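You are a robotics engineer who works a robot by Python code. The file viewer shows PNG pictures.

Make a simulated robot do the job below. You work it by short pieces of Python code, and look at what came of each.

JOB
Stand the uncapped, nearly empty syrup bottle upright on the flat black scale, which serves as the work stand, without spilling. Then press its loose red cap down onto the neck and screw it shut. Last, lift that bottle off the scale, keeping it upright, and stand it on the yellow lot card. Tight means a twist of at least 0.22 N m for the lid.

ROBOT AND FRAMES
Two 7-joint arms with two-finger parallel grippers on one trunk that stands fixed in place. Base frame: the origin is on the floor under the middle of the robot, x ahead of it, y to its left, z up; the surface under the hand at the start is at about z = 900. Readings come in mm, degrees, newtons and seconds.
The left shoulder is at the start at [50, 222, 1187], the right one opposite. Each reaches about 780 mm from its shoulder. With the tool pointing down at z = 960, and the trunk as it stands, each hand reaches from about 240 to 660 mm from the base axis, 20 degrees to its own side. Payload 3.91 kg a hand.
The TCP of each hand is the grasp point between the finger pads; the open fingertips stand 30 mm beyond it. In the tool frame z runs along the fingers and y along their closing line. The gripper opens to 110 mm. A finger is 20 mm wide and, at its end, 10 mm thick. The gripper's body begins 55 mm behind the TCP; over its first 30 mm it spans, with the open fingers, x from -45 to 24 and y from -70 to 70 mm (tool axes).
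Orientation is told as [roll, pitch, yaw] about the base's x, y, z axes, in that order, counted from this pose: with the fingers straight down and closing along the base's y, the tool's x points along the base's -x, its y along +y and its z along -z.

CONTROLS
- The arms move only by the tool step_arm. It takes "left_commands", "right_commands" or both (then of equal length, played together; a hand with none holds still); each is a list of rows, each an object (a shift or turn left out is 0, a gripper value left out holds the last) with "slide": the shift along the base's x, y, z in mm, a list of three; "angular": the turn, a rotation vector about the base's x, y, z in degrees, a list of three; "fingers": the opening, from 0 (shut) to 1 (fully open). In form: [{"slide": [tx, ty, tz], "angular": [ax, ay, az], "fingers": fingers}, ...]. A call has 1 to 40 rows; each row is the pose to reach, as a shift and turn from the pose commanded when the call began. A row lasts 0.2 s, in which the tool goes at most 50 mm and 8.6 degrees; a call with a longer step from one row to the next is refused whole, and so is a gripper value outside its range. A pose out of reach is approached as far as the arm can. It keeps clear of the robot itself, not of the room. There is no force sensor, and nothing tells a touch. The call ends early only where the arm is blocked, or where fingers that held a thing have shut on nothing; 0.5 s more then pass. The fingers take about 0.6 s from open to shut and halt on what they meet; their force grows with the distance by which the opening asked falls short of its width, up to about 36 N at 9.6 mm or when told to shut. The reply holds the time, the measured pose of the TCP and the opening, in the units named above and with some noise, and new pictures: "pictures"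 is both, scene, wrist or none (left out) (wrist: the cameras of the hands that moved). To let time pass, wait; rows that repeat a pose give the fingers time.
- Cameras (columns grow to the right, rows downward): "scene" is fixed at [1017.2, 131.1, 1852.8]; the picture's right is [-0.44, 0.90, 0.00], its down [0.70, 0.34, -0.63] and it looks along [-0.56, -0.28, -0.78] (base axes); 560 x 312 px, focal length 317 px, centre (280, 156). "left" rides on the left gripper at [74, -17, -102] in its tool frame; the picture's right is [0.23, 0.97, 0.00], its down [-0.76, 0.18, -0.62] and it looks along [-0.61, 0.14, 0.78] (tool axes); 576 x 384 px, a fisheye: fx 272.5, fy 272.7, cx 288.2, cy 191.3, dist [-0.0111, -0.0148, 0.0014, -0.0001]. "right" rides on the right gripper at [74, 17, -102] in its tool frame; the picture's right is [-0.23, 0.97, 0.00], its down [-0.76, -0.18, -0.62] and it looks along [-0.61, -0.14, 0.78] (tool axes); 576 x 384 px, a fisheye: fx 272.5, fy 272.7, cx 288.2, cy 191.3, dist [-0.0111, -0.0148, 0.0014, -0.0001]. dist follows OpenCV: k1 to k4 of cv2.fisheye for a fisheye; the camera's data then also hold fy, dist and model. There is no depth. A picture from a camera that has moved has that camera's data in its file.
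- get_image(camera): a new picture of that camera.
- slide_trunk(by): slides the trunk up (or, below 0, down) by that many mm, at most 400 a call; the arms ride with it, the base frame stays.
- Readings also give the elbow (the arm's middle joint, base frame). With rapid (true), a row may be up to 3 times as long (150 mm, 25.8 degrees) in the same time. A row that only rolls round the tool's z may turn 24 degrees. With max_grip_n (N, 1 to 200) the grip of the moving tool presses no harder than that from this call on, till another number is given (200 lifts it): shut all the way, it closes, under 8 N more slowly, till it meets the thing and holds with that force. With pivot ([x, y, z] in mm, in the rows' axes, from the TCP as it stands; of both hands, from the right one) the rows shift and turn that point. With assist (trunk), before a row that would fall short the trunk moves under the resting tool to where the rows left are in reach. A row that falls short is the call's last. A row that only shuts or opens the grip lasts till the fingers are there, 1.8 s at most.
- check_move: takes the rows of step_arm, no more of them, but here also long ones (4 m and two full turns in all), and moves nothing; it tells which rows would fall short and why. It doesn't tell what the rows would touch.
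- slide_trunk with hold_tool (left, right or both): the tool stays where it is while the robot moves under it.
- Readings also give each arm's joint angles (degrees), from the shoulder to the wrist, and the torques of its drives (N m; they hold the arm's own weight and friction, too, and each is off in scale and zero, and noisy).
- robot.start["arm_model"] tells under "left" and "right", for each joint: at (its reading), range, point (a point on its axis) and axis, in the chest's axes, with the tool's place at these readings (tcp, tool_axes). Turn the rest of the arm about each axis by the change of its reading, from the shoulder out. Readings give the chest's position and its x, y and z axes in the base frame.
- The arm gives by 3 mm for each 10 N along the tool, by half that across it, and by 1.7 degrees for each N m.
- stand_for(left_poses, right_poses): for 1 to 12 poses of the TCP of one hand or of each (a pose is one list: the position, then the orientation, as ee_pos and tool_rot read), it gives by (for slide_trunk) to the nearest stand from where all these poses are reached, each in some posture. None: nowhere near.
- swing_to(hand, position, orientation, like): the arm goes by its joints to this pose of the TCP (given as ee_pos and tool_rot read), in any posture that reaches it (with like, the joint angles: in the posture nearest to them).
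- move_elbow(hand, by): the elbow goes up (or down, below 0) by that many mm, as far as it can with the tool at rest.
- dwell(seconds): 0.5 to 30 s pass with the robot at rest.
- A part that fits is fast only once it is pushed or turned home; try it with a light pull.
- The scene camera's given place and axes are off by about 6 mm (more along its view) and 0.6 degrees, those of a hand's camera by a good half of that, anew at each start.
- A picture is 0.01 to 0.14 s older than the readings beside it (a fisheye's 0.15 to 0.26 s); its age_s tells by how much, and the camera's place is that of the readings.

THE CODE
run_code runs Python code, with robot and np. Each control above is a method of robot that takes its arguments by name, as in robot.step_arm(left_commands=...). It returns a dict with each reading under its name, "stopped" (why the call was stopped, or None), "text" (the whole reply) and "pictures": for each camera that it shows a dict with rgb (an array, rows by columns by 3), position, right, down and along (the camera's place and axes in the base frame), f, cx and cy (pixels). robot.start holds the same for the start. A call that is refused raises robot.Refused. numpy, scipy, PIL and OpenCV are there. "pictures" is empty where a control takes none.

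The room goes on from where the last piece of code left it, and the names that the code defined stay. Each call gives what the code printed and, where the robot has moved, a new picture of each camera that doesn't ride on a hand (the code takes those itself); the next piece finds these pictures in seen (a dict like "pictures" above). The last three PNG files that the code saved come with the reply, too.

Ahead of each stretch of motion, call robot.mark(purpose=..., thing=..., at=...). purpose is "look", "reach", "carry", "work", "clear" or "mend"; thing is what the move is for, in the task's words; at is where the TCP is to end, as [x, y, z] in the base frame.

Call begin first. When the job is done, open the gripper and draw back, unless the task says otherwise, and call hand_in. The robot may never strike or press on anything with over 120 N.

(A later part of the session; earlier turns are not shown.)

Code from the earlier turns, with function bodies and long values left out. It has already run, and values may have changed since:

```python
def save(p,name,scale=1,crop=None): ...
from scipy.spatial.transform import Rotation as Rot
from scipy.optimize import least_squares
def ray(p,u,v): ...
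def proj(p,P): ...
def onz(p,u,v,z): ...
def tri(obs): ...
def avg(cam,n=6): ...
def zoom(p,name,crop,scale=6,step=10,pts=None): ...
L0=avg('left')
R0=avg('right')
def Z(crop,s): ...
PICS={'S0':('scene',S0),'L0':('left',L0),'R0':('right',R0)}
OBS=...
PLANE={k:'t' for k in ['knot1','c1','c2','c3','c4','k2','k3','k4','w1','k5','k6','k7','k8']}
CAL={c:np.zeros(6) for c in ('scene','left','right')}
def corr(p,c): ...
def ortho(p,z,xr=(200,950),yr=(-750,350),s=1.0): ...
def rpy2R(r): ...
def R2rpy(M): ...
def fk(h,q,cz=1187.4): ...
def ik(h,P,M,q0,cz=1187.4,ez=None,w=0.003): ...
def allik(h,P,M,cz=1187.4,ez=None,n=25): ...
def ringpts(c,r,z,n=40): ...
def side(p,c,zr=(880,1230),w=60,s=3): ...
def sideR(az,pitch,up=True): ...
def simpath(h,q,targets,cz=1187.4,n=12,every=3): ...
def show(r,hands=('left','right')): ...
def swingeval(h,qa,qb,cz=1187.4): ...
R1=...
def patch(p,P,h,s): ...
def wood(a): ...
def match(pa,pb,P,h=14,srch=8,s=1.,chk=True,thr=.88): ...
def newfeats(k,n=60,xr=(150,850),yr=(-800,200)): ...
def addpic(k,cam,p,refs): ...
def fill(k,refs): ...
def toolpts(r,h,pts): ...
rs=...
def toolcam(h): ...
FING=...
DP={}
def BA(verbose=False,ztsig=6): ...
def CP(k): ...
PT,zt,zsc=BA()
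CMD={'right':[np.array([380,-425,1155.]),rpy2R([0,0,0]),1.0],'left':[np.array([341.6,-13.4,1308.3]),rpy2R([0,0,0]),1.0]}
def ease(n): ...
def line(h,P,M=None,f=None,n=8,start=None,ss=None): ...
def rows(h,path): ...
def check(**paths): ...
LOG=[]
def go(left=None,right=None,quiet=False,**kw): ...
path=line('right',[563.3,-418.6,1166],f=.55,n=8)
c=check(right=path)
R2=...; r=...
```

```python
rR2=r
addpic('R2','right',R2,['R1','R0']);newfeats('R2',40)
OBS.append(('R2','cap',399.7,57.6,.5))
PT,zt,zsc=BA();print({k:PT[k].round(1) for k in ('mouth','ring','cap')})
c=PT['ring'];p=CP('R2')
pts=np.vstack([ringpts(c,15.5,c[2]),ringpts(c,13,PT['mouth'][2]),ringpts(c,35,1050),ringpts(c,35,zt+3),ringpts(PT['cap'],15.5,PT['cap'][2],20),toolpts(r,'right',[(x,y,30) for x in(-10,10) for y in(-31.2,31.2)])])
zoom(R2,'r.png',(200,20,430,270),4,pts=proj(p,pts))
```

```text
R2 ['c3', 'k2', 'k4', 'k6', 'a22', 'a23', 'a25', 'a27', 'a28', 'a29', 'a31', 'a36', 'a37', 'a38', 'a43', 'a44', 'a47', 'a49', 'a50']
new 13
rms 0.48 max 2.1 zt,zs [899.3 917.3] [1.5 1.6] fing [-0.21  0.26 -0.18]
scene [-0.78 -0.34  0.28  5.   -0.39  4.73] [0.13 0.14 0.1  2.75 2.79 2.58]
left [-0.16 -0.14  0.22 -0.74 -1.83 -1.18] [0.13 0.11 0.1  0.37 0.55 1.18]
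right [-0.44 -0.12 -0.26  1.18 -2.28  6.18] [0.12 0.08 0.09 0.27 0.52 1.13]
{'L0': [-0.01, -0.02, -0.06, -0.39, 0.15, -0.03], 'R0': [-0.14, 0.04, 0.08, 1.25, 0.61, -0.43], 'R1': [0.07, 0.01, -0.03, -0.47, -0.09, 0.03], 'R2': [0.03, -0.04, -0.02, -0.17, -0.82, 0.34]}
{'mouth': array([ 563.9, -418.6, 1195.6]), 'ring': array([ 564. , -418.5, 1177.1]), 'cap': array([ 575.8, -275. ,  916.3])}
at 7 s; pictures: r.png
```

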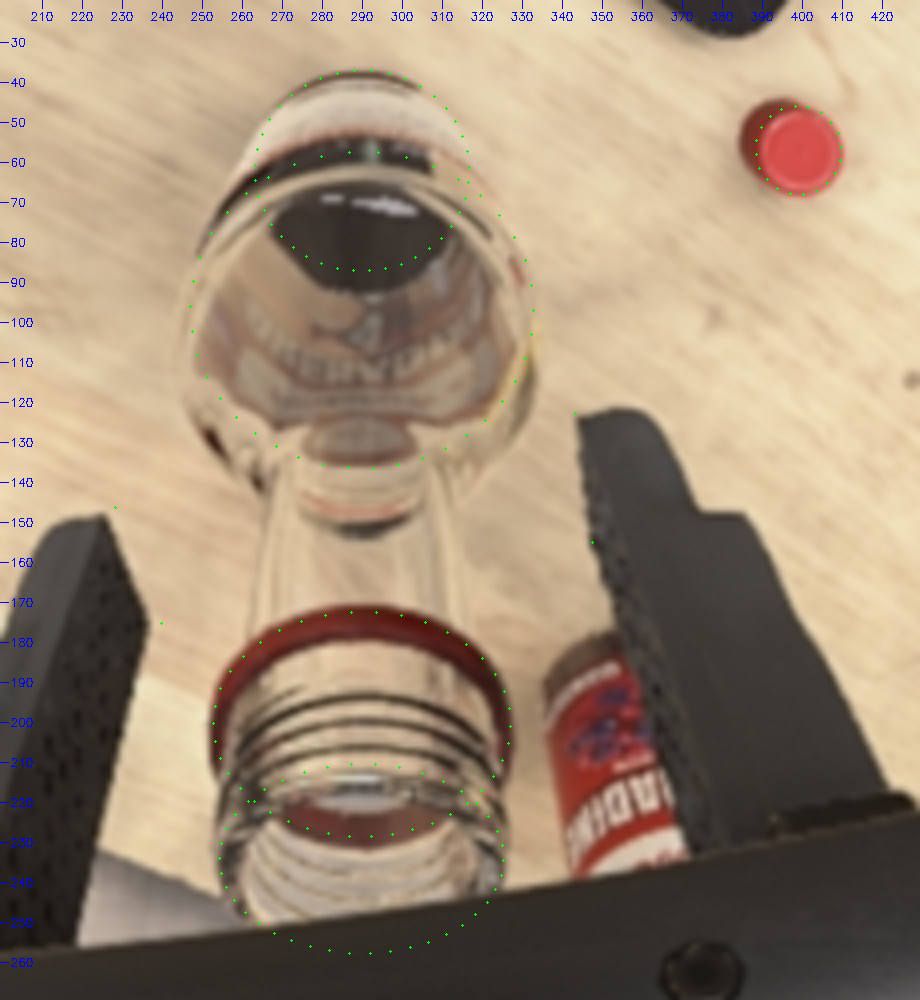

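```python
r=go(right=[[np.array([564,-418.4,1166.]),CMD['right'][1],0.]])
R3=avg('right');zoom(R3,'r.png',(200,20,430,270),4,pts=proj(corr(R3,'right'),pts))
```

```text
stopped None t 7.7 chest [0.5, -1.2, 1187.0]
right [564.0, -417.7, 1165.5] [0.0, 0.1, 0.0] open 26.8 
  q [110.4, 35.0, -98.0, 30.9, 95.3, -106.3, -4.5] 
  tq [14.71, -2.45, 2.01, 0.18, -0.07, -0.07, 0.0] elbow [291.9, -377.3, 1273.0]
at 8 s; pictures: scene, r.png
```

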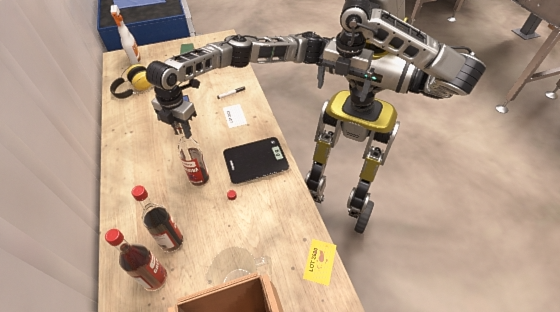

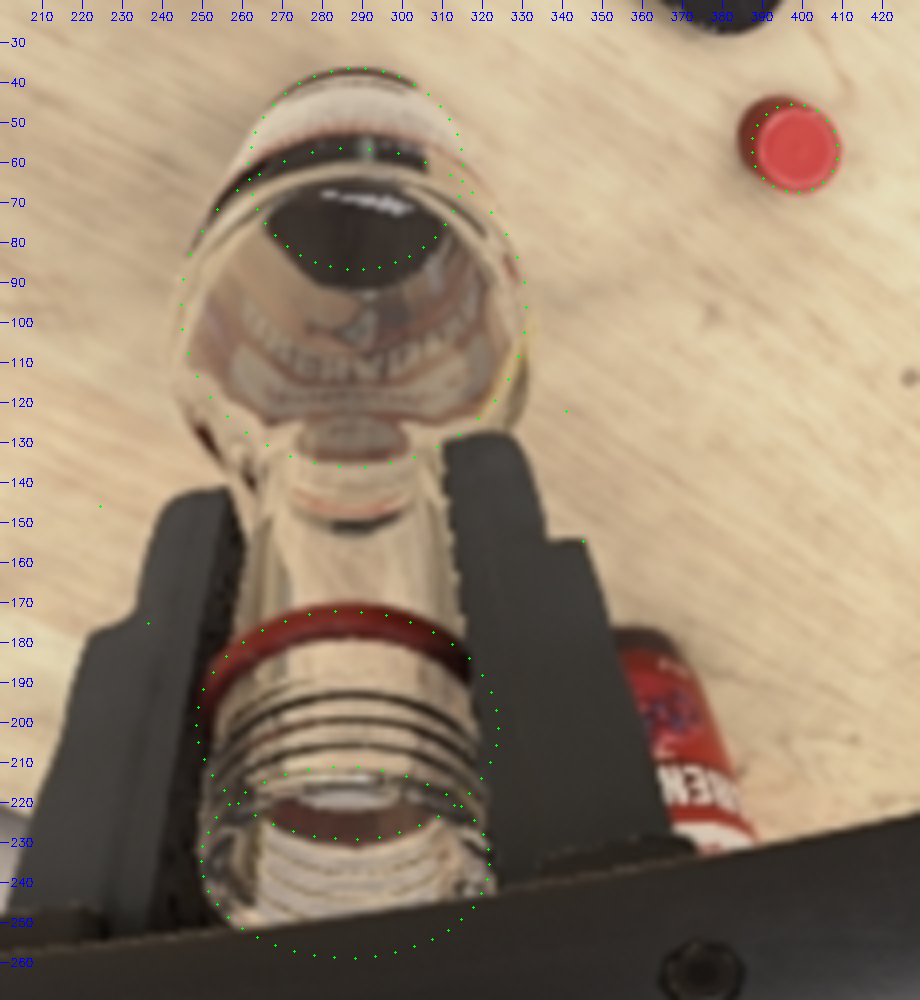

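```python
from scipy.interpolate import CubicSpline,PchipInterpolator
def curve(h,wps,M=None,f=None,n=12,rv=None,rot_s=(0,1),f_s=(0,1),start=None):
    p0,m0,f0=start or CMD[h];W=np.vstack([p0,np.array(wps,float)]);f=f0 if f is None else f
    if rv is None: rv=Rot.from_matrix((m0 if M is None else M)@m0.T).as_rotvec(degrees=True)
    d=np.r_[0,np.cumsum(np.linalg.norm(np.diff(W,axis=0),axis=1))];cs=PchipInterpolator(d/d[-1],W)
    t=np.arange(1,n+1)/n;sm=lambda x:x*x*(3-2*x);fr=lambda a:sm(np.clip((t-a[0])/(a[1]-a[0]),0,1))
    return [[cs(s),Rot.from_rotvec(np.array(rv)*a,degrees=True).as_matrix()@m0,f0+(f-f0)*b] for s,a,b in zip(sm(t),fr(rot_s),fr(f_s))]
path=curve('right',[(562,-416,1182),(537,-390,1207),(470,-320,1212),(416,-263,1204),(405,-252,1191)],n=14)
c=check(right=path);print(c)
if 'short' not in c:
    robot.mark(purpose='carry',thing='uncapped syrup bottle',at=[405,-252,1184])
    r=go(right=path);R4=avg('right');L4=avg('left');save(R4,'r.png',2);save(L4,'l.png',2)
    save(np.hstack([R3['rgb'][20:270,220:360],R4['rgb'][20:270,220:360]]),'c.png',4)
```

```text
every row is in reach
stopped None t 10.8 chest [0.9, -1.6, 1187.2]
right [406.4, -252.8, 1190.0] [0.0, 0.1, 0.0] open 26.8 
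  q [126.4, 52.9, -100.3, 100.3, 115.1, -104.8, 48.7] 
  tq [12.14, -4.52, 6.33, -2.7, -0.05, 0.02, -0.03] elbow [210.3, -448.2, 1299.7]
at 11 s; pictures: scene, r.png, l.png, c.png
```

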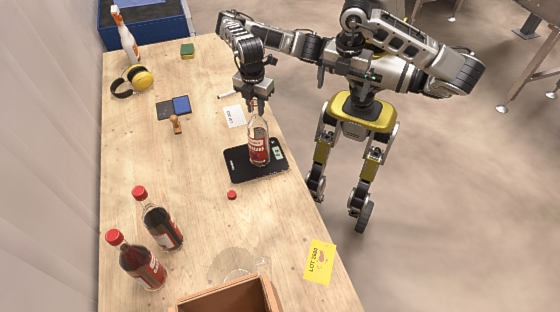

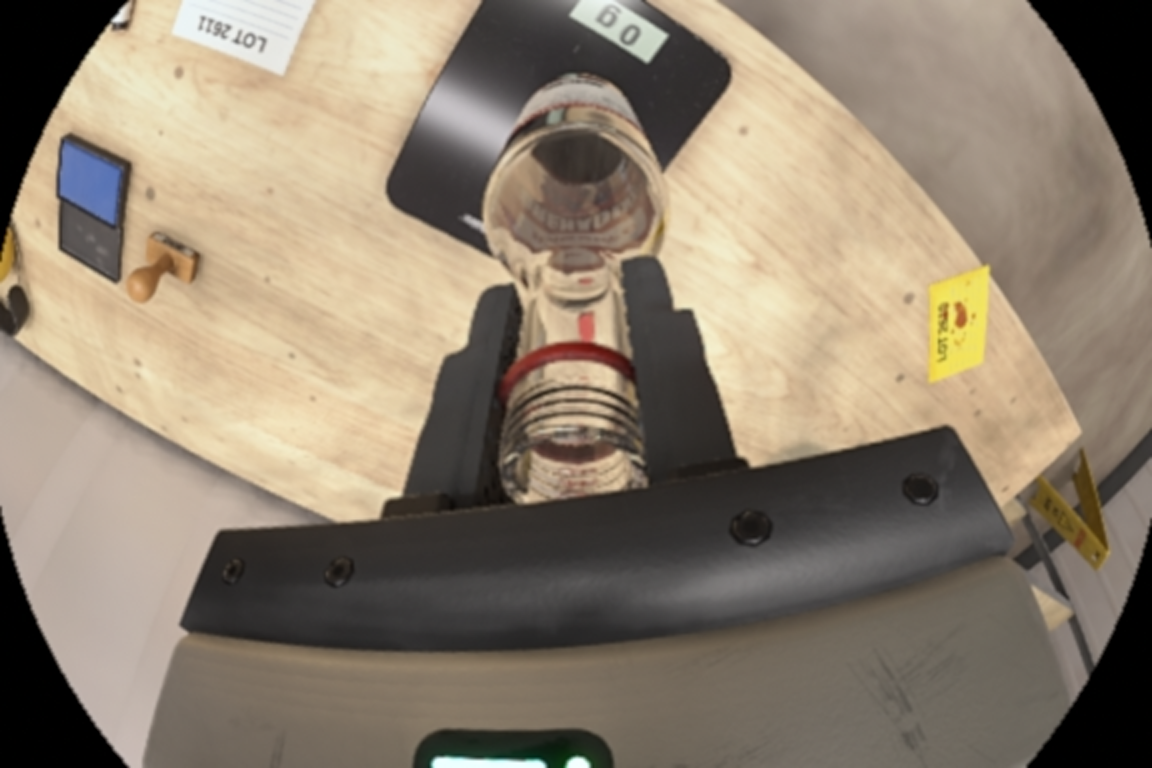

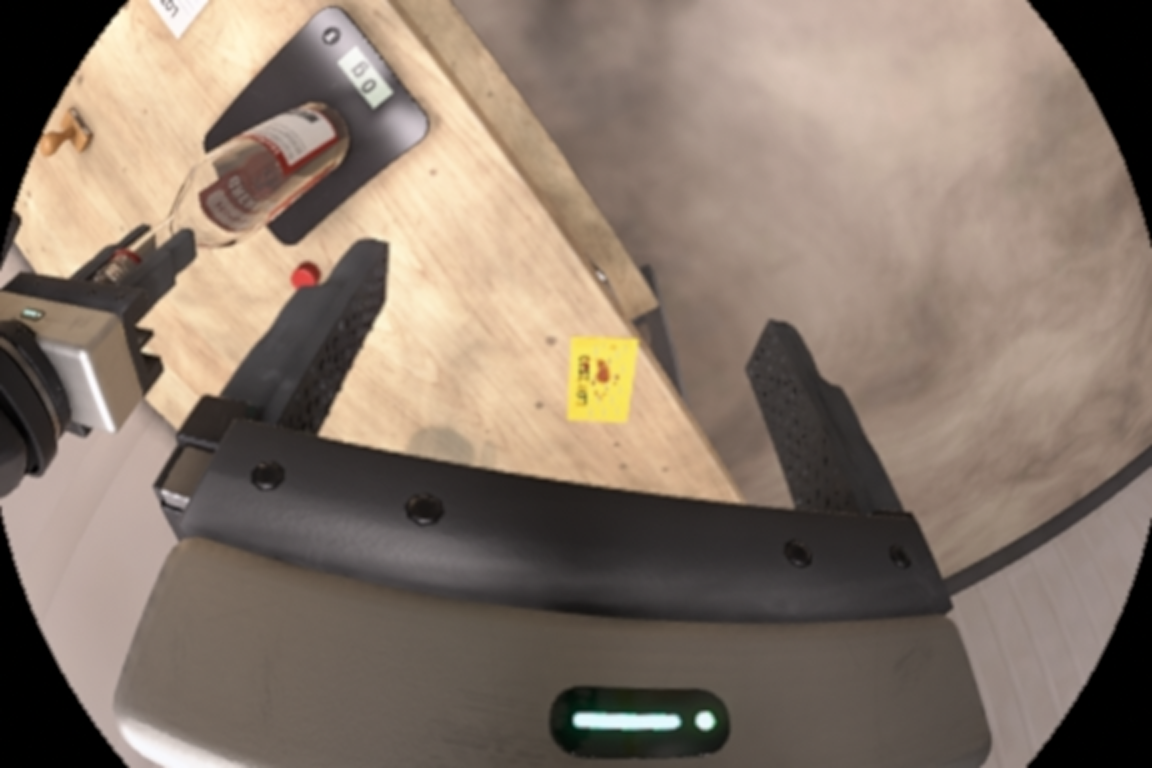

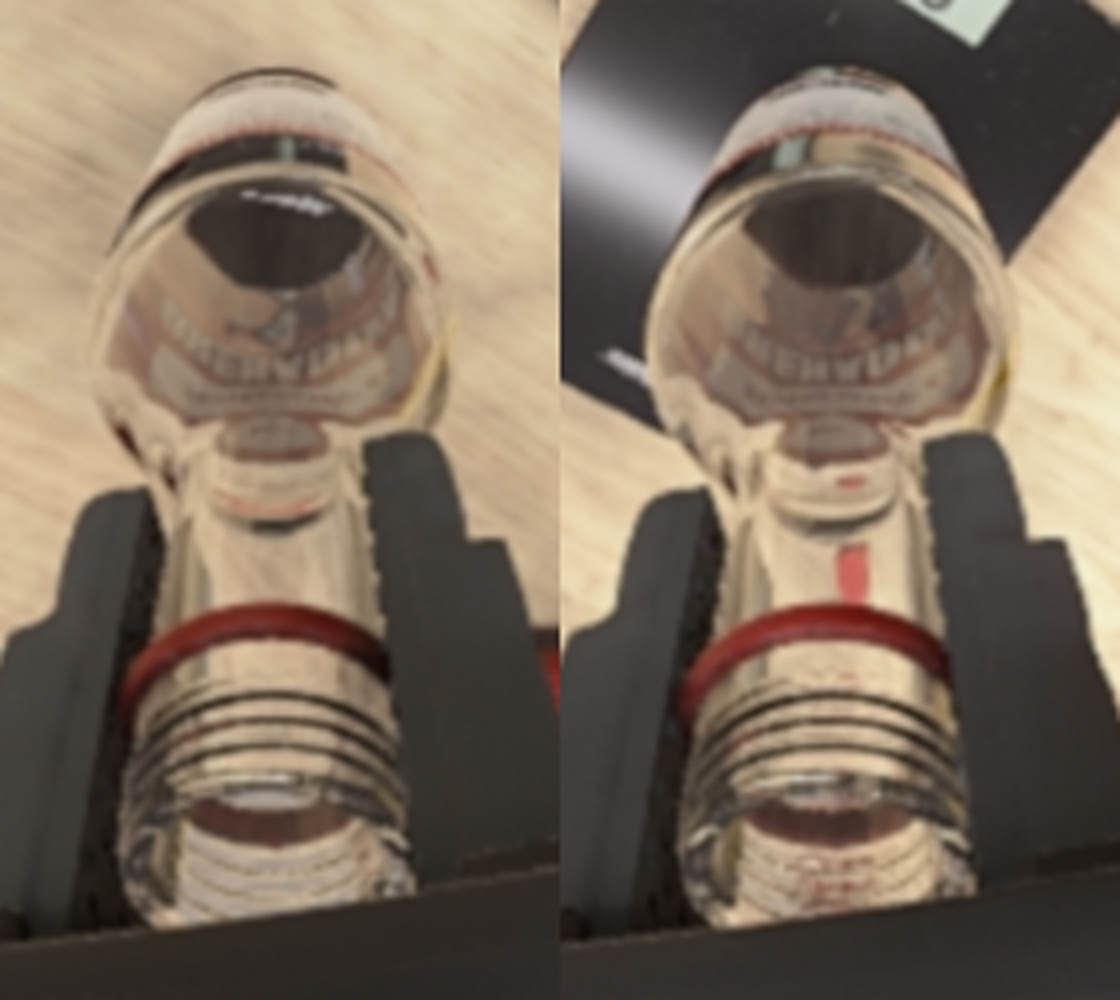

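```python
r=go(right=line('right',[405,-252,1183.5],n=3));R5=avg('right');L5=avg('left');rR5=r
save(np.hstack([R5['rgb'][0:100,250:370],L5['rgb'][0:100,120:240]])[::-1,::-1],'c.png',5)
```

```text
stopped None t 11.8 chest [0.9, -1.5, 1187.2]
right [405.8, -250.2, 1183.2] [-0.1, 0.0, -0.1] open 26.8 
  q [125.7, 53.2, -100.5, 101.2, 114.5, -103.9, 49.1] 
  tq [12.08, -3.73, 5.96, -1.81, 0.05, 0.03, -0.01] elbow [213.0, -447.8, 1297.8]
at 12 s; pictures: scene, c.png
```

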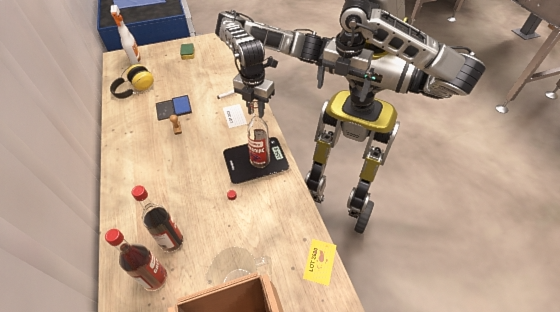

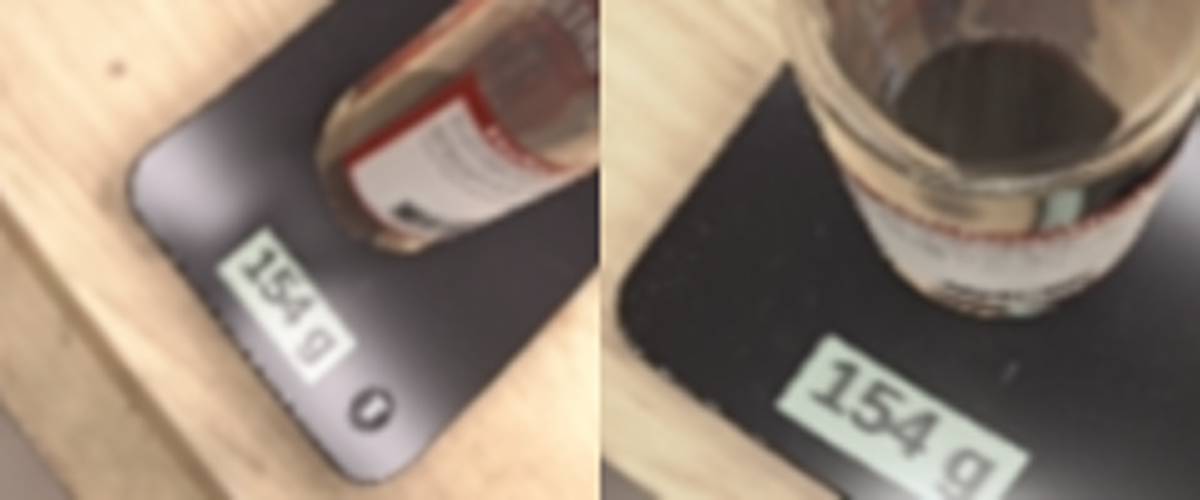

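```python
M0=CMD['right'][1];P=np.array([405,-252,1182.7])
robot.mark(purpose='clear',thing='uncapped syrup bottle',at=P.tolist())
r=go(right=[[P,M0,0.],[P,M0,.55]]);R6=avg('right');L6=avg('left');rR6=r
save(np.hstack([R6['rgb'][0:100,250:370],L6['rgb'][0:100,120:240]])[::-1,::-1],'c.png',5)
c=np.array([405.8,-251,1195.1])
pts=np.vstack([ringpts(c,15.5,c[2]),ringpts(c,13,c[2]+18.5),ringpts(c,35,1068),ringpts(c,35,zsc+3)])
zoom(R6,'r.png',(200,20,430,270),4,pts=proj(corr(R6,'right'),pts))
S6=avg('scene');zoom(S6,'s.png',(200,0,380,130),7)
```

```text
stopped None t 12.5 chest [0.6, -1.4, 1187.2]
right [404.0, -251.9, 1183.2] [-0.1, 0.0, 0.0] open 60.5 
  q [125.5, 53.3, -100.5, 101.3, 114.4, -103.8, 49.0] 
  tq [9.22, -3.31, 4.28, -1.52, 0.05, -0.11, -0.04] elbow [213.0, -447.8, 1297.8]
at 13 s; pictures: scene, c.png, r.png, s.png
```

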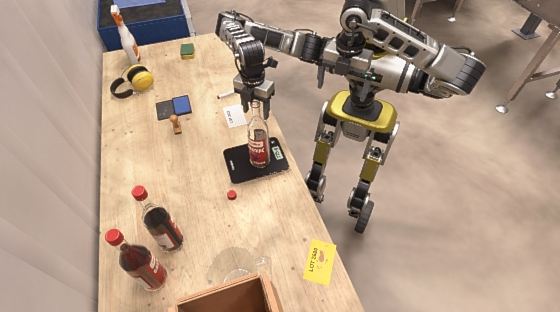

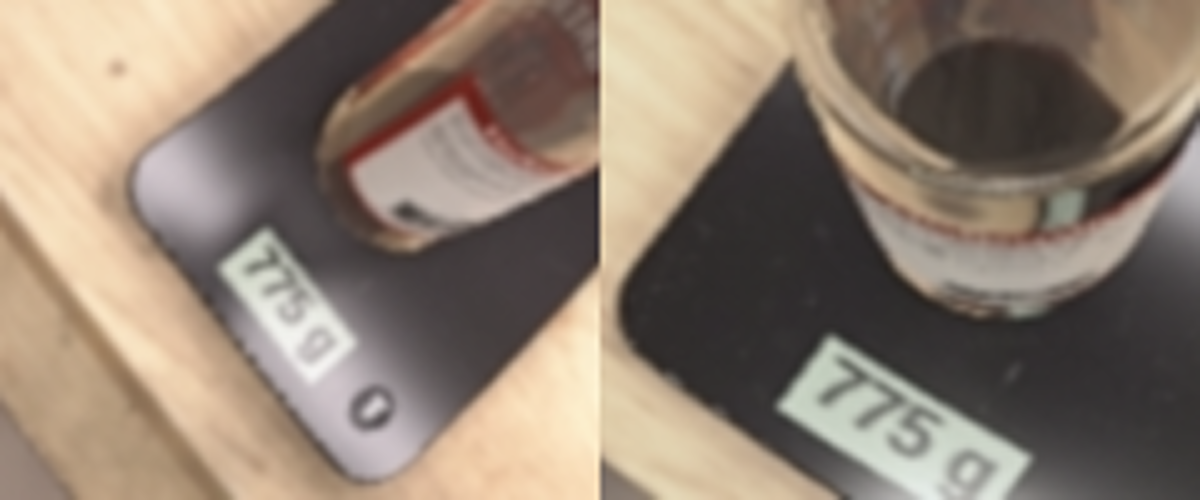

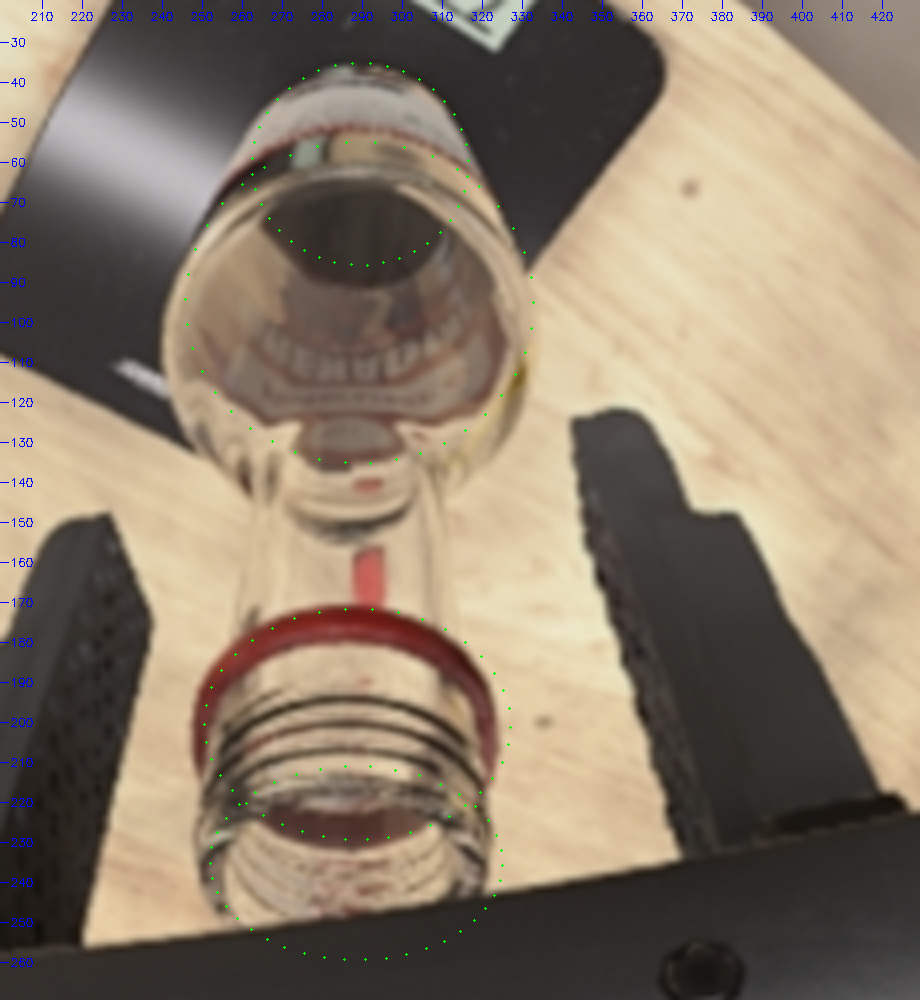

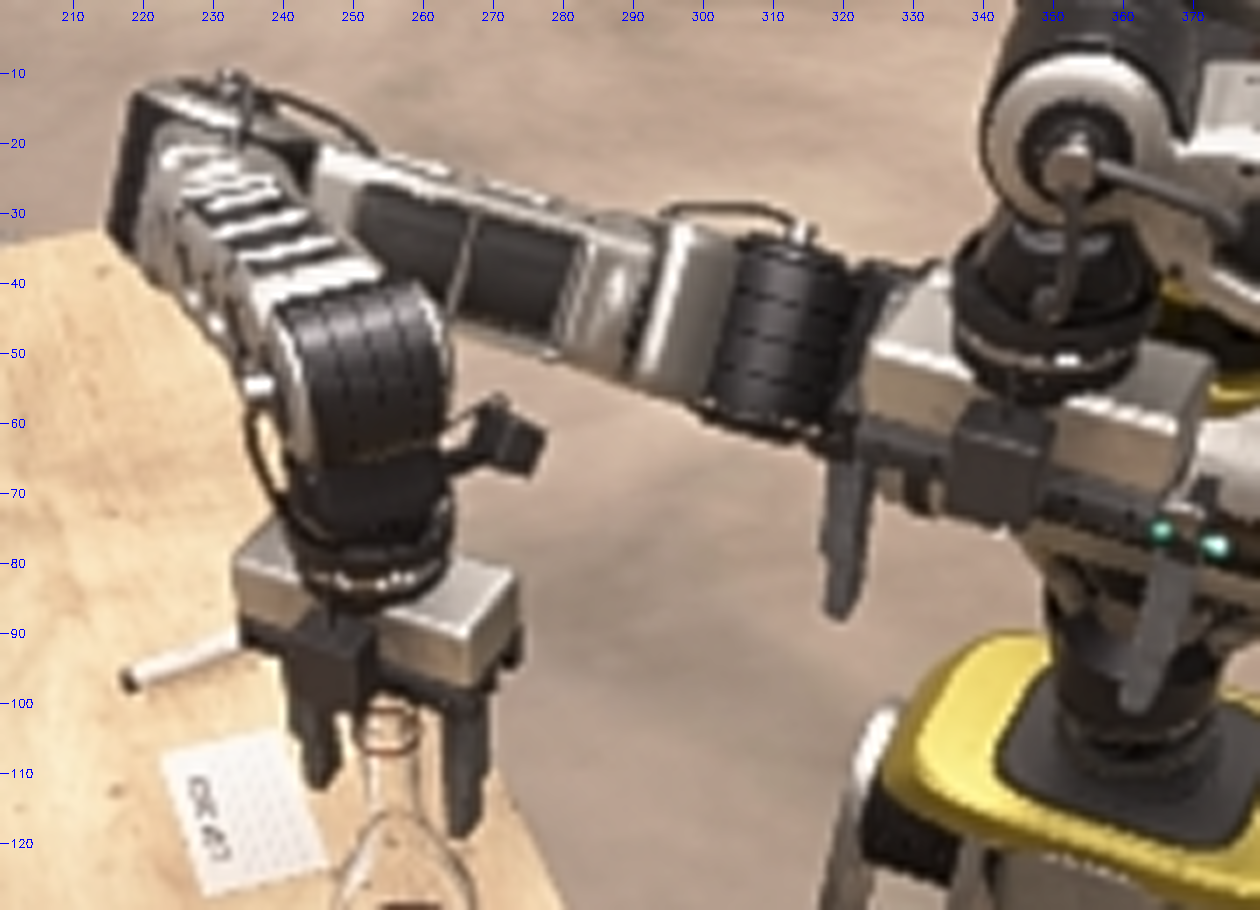

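```python
B=np.array([405.,-252.])
def clearance(el,wr):
    s=np.linspace(0,1,60)[:,None];P=np.array(el)*(1-s)+np.array(wr)*s
    z=np.linspace(917,1214,80);rad=np.interp(z,[917,1085,1145,1214],[35.5,35.5,14,14])
    d=np.linalg.norm(P[:,:2]-B,axis=1)
    return np.hypot(d[:,None]-rad,P[:,2:3]-z).min()
ML=sideR(-60,0,False);GL=np.array([405,-252,1047.])
pr=curve('right',[(455,-253,1184),(530,-266,1160),(570,-274,1090),(575.5,-275,1030)],rv=[0,0,110],n=21,rot_s=(.2,1),f=.5)
# even pace for the roll
def trap(n,a=.2):
    t=(np.arange(n)+.5)/n;v=np.minimum(1,np.minimum(t,1-t)/a);return np.cumsum(v)/v.sum()
ang=np.r_[np.zeros(4),trap(17)*110]
for p_,a_ in zip(pr,ang): p_[1]=rpy2R([0,0,a_])
pl=line('left',GL-ML[:,2]*110,ML,1.,n=21)
print([(p_[0].round(0).tolist(),round(a_)) for p_,a_ in zip(pr[:9],ang)])
q=np.array(r['right_joint angles'])
for p_ in pr[2::3]:
    q,e=ik('right',p_[0],p_[1],q,w=.02);pts_=fk('right',q)[2];print(q.round(0),pts_[3].round(0),round(clearance(pts_[4],pts_[5])))
c=check(left=pl,right=pr);print(c)
```

```text
[([407.0, -252.0, 1183.0], 0), ([412.0, -252.0, 1183.0], 0), ([420.0, -252.0, 1184.0], 0), ([431.0, -252.0, 1184.0], 0), ([444.0, -253.0, 1184.0], 1), ([459.0, -253.0, 1184.0], 5), ([476.0, -255.0, 1182.0], 11), ([494.0, -258.0, 1177.0], 19), ([512.0, -262.0, 1170.0], 27)]
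[ 125.   51. -101.   98.  114. -103.   47.] [ 218. -444. 1299.] 150
[ 122.   46. -101.   88.  112. -103.   37.] [ 239. -425. 1301.] 147
[ 117.   40. -101.   73.  108. -102.    6.] [ 267. -399. 1293.] 135
[ 111.   35. -101.   62.  104.  -99.  -24.] [ 289. -379. 1275.] 113
[ 105.   34. -101.   59.  102.  -94.  -51.] [ 301. -373. 1250.] 89
[ 101.   34. -101.   59.  100.  -90.  -75.] [ 304. -374. 1231.] 79
[  99.   34. -101.   59.   99.  -89.  -86.] [ 305. -375. 1224.] 77
every row is in reach
at 13 s; pictures: scene
```

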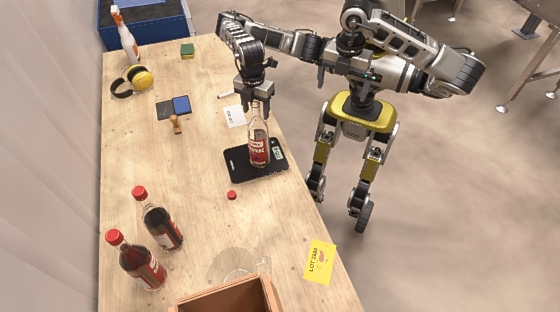

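```python
robot.mark(purpose='reach',thing='loose red cap',at=[575.5,-275,932])
r=go(left=pl,right=pr);R7=avg('right');L7=avg('left');rR7=r
pts_=fk('right',r['right_joint angles'])[2];print('clear',clearance(pts_[4],pts_[5]))
save(R7,'r.png',2);save(L7,'l.png',2);S7=avg('scene');zoom(S7,'s.png',(160,20,400,230),5)
```

```text
stopped None t 17.2 chest [-0.2, 0.4, 1186.6]
left [350.4, -158.0, 1047.2] [161.6, -90.0, 138.5] open 110.1 
  q [85.4, 10.6, -116.1, 119.9, -32.7, -56.4, 115.0] 
  tq [10.68, 0.44, 5.34, 1.22, -0.68, -0.41, 0.01] elbow [344.9, 260.0, 1154.8]
right [575.2, -274.9, 1029.6] [0.3, -0.3, 110.0] open 54.5 
  q [98.9, 34.1, -100.8, 58.6, 99.5, -89.1, -86.3] 
  tq [15.63, -0.63, 4.08, -0.24, 0.01, -0.14, 0.03] elbow [305.0, -372.4, 1221.2]
clear 78.12336004426075
at 17 s; pictures: scene, r.png, l.png, s.png
```

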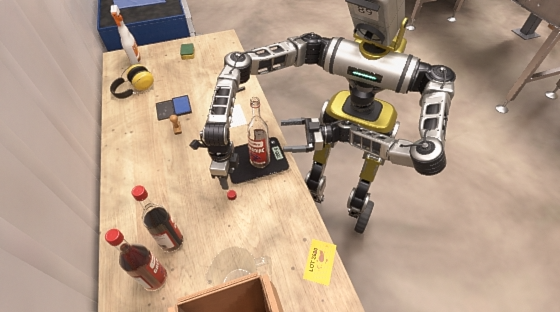

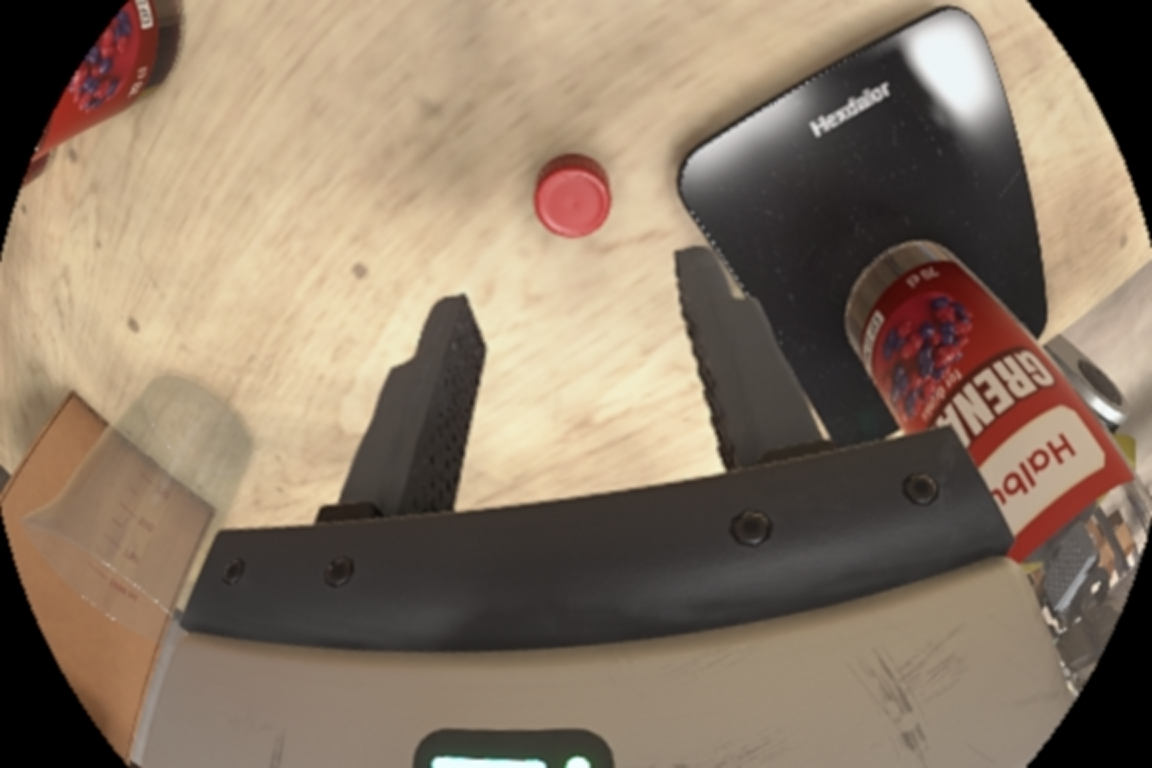

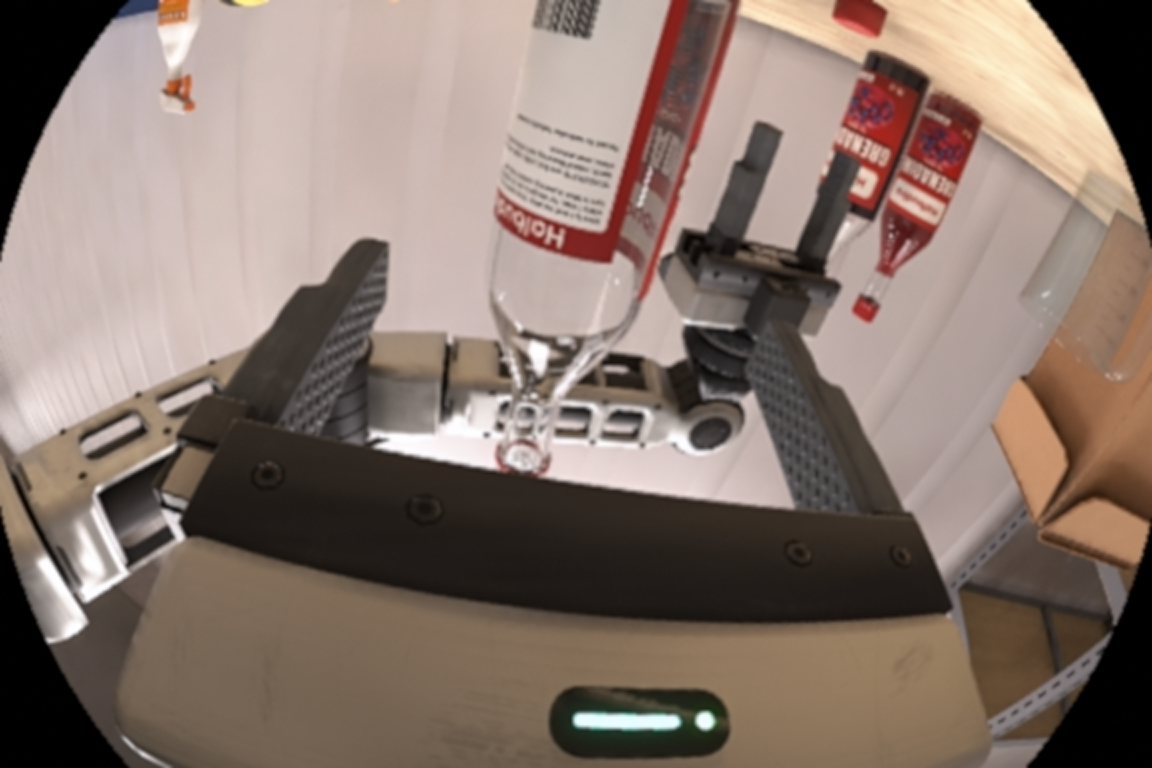

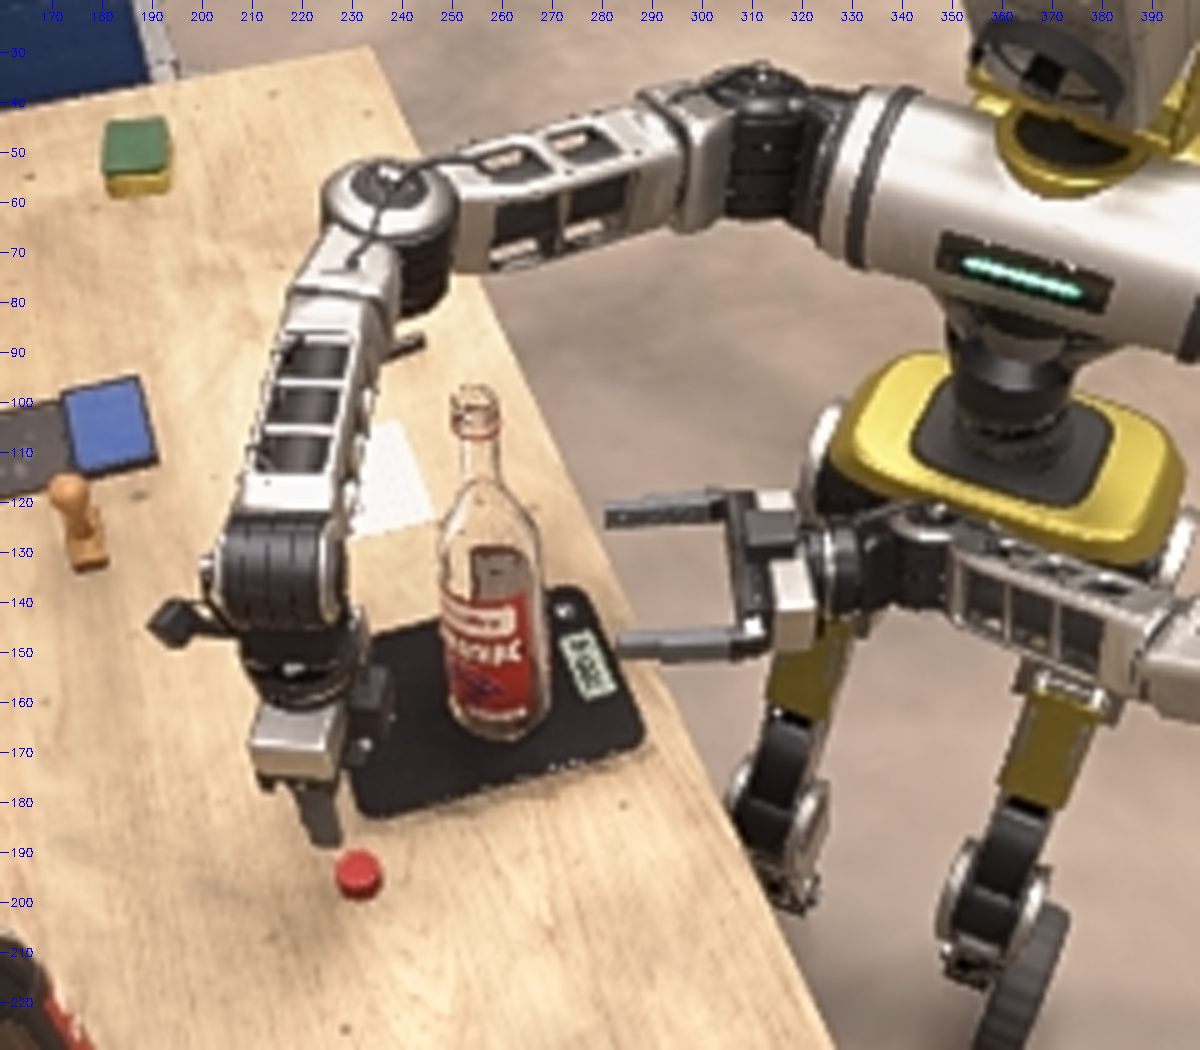

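```python
addpic('R7','right',R7,['R2','R0']);newfeats('R7',30,(450,850),(-500,-100));addpic('R6','right',R6,['R1','R2','R0'])
OBS.append(('R7','cap',286.6,101.5,.6))
PT,zt,zsc=BA();print({k:PT[k].round(1) for k in ('mouth','ring','cap')})
c=PT['cap'];pts=np.vstack([ringpts(c,15.8,c[2],30),ringpts(c,15.8,zt,30),[c]])
zoom(R7,'r.png',(250,60,325,135),10,pts=proj(CP('R7'),pts))
zoom(L7,'l.png',(400,0,460,35),12,pts=proj(corr(L7,'left'),pts))
save(np.hstack([side(p,B,(900,1240)) for p in (corr(S7,'scene'),corr(L7,'left'),CP('R7'))]),'b.png')
```

```text
R7 ['k6', 'a28', 'a29', 'a35', 'a36', 'a55', 'a57', 'a61', 'a64']
new 16
R6 ['c1', 'c3', 'k2', 'k4', 'w1', 'k6', 'k7', 'd4', 'a22', 'a23', 'a24', 'a25', 'a26', 'a27', 'a31', 'a33', 'a35', 'a37', 'a38', 'a40', 'a41', 'a42', 'a44', 'a45', 'a46', 'a47', 'a49', 'a50', 'a53', 'a56', 'a58', 'a62']
rms 0.5 max 2.4 zt,zs [899.7 917.6] [1.2 1.3] fing [-0.15  0.62 -0.15]
scene [-0.79 -0.4   0.26  6.66 -0.53  4.12] [0.11 0.12 0.09 2.32 2.35 2.1 ]
left [-0.2  -0.1   0.2  -0.84 -1.8  -2.13] [0.12 0.11 0.1  0.36 0.52 1.08]
right [-0.57 -0.12 -0.25  1.29 -2.52  5.15] [0.07 0.07 0.08 0.25 0.45 0.98]
{'L0': [-0.02, 0.0, -0.06, -0.07, 0.27, -0.03], 'R0': [-0.11, 0.07, 0.05, 1.43, 0.39, -0.29], 'R1': [0.11, 0.04, -0.05, -0.22, -0.04, 0.59], 'R2': [0.03, -0.01, -0.04, 0.25, -0.85, 0.63], 'R7': [0.06, -0.03, 0.1, 0.66, -1.06, -0.43], 'R6': [-0.09, -0.01, -0.01, 0.01, 0.45, -0.96]}
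{'mouth': array([ 564. , -418. , 1196.2]), 'ring': array([ 564. , -418. , 1177.6]), 'cap': array([ 575.8, -274.1,  917.3])}
at 17 s; pictures: r.png, l.png, b.png
```

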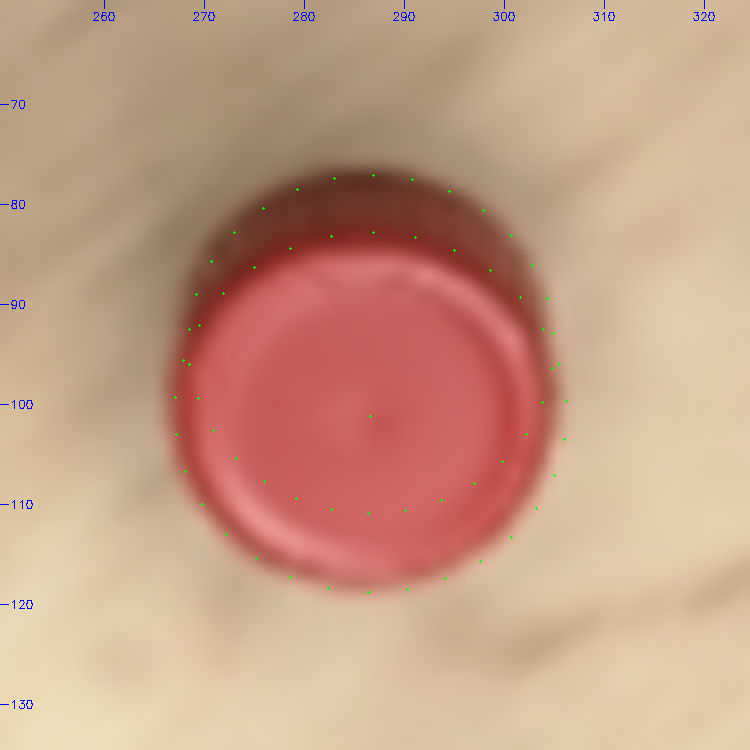

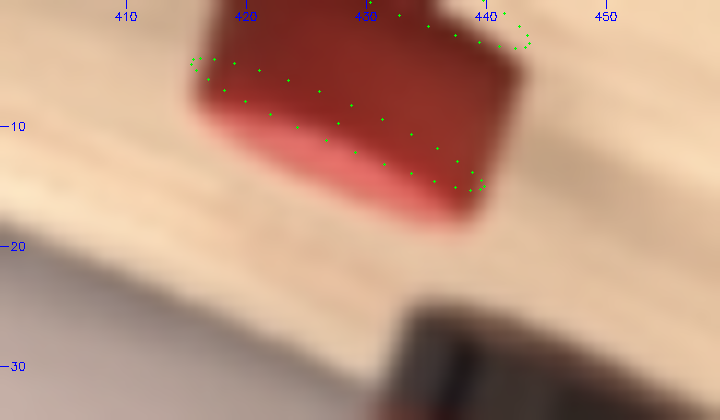

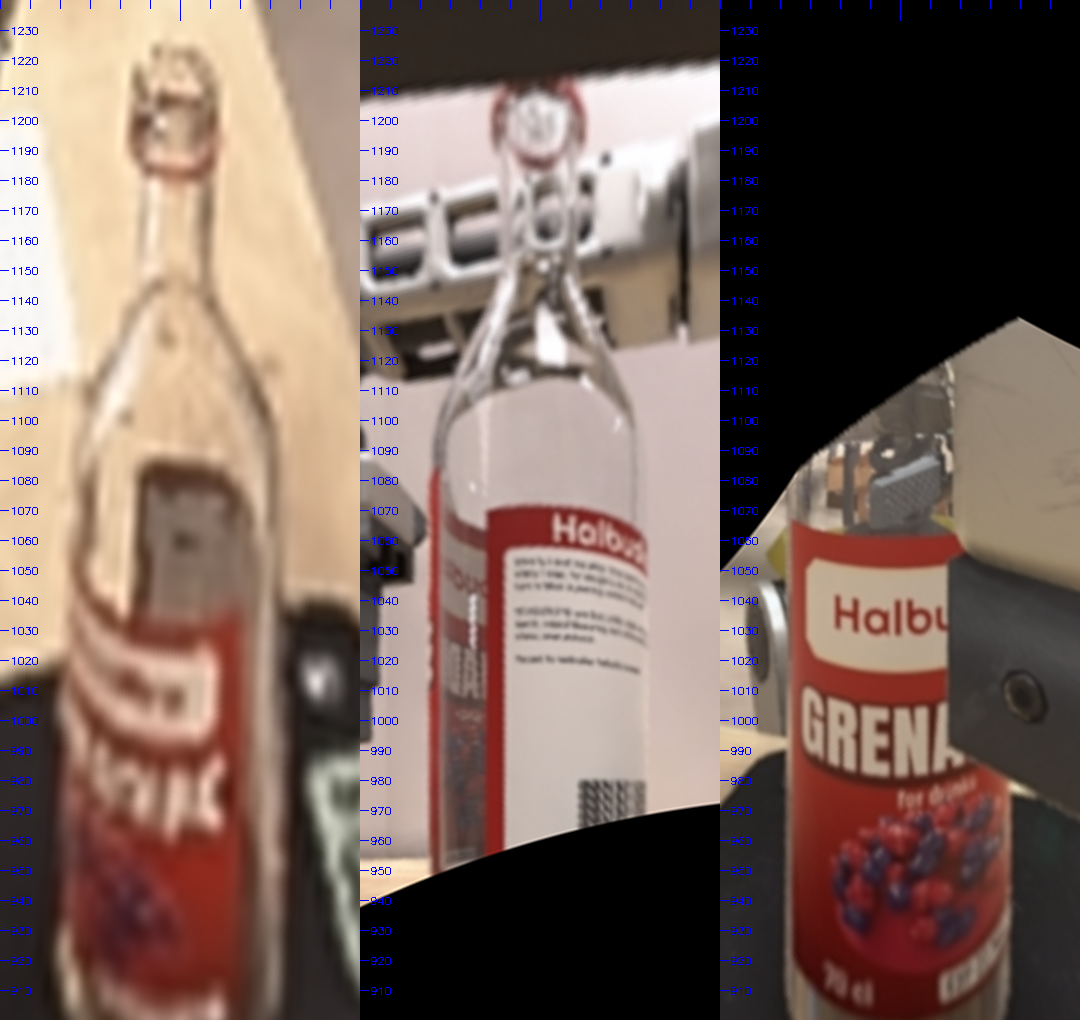

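```python
pr=line('right',[576,-274.4,933],rpy2R([0,0,145]),.40,n=7)
q,e=ik('right',pr[-1][0],pr[-1][1],np.array(r['right_joint angles']),w=.02);pts_=fk('right',q)[2];print(q,clearance(pts_[4],pts_[5]))
c=check(right=pr);print(c)
if 'short' not in c:
    robot.mark(purpose='reach',thing='loose red cap',at=[576,-274.4,933])
    r=go(right=pr);R8=avg('right');L8=avg('left');rR8=r
    pts_=fk('right',r['right_joint angles'])[2];print('clear',clearance(pts_[4],pts_[5]))
    TC=corr(toolcam('right'),'right')
    pts=np.vstack([ringpts((0,0),15.8,15.7,30),ringpts((0,0),15.8,33.3,30),[(0,0,15.7)]])
    zoom(R8,'r.png',(210,90,370,230),6,pts=proj(TC,pts));zoom(L8,'l.png',(370,0,480,90),8)
```

```text
[  88.79   33.41 -102.18   57.87   96.05  -78.61 -121.04] 73.83258080106101
every row is in reach
stopped None t 18.9 chest [-0.2, 0.7, 1187.1]
right [576.9, -274.5, 934.1] [-0.2, 0.1, 144.9] open 44.6 
  q [88.6, 33.6, -101.7, 57.9, 95.6, -78.6, -121.1] 
  tq [14.81, -0.12, 4.2, -0.24, -0.03, 0.0, -0.04] elbow [309.3, -372.9, 1175.8]
clear 74.47346681937647
at 19 s; pictures: scene, r.png, l.png
```

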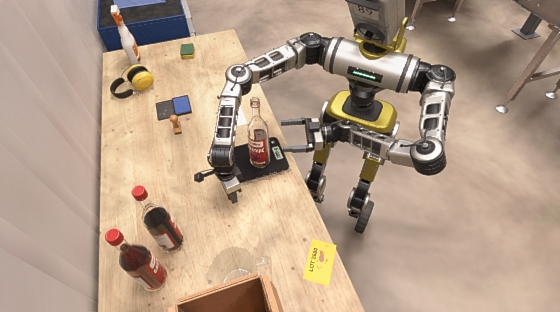

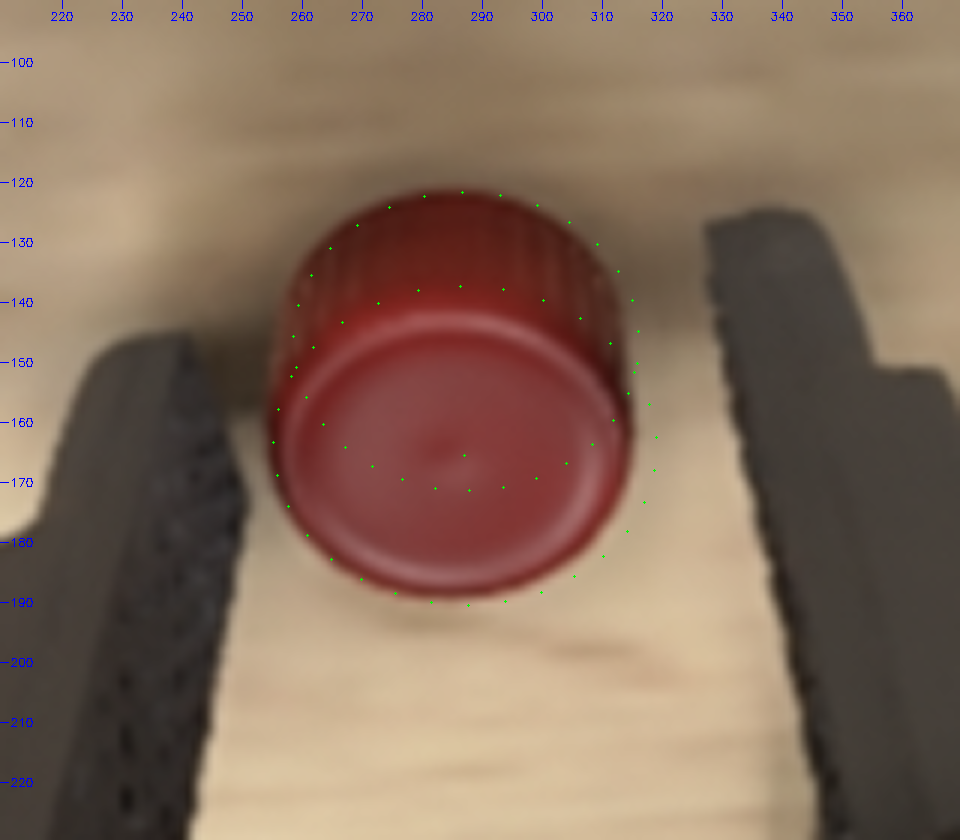

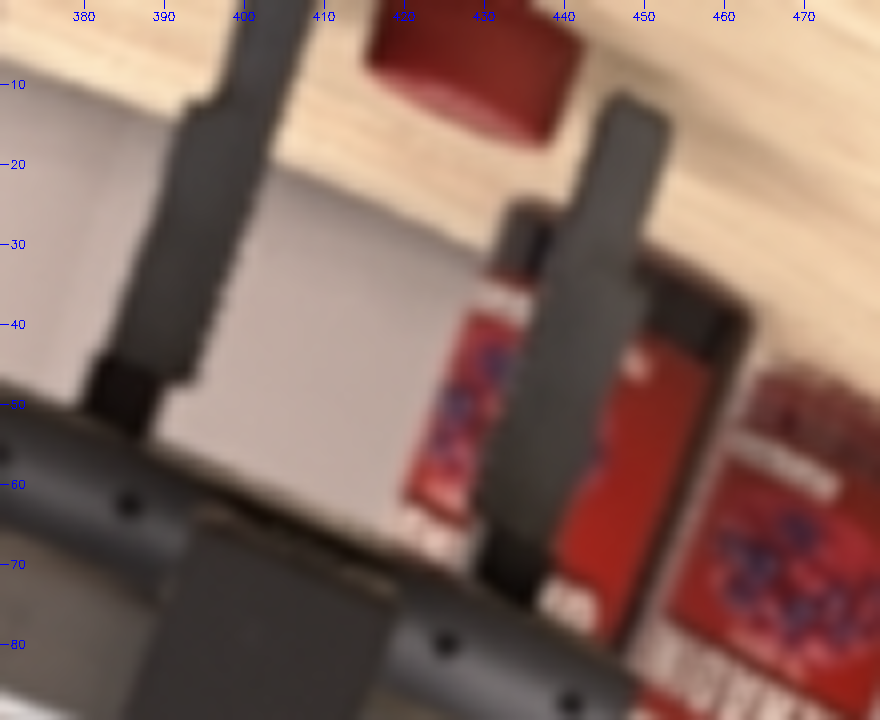

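```python
M=CMD['right'][1];P=CMD['right'][0]+M@np.array([-.3,-.7,2.])
r=go(right=[[P,M,.40],[P,M,0.]],max_grip_n=24);R9=avg('right');L9=avg('left');rR9=r
pts=np.vstack([ringpts((0,0),15.4,14.5,30),ringpts((0,0),15.4,32,30),[(0,0,14.5)]])
zoom(R9,'r.png',(210,90,370,230),6,pts=proj(TC,pts));zoom(L9,'l.png',(370,0,480,90),8)
```

```text
stopped None t 19.9 chest [-0.1, 0.7, 1187.1]
right [576.0, -272.6, 931.9] [0.1, 0.1, 145.0] open 31.4 
  q [88.3, 33.2, -101.7, 57.3, 95.6, -78.7, -121.3] 
  tq [15.19, 0.39, 3.96, 0.26, -0.09, 0.0, 0.03] elbow [309.1, -366.5, 1175.9]
at 20 s; pictures: scene, r.png, l.png
```

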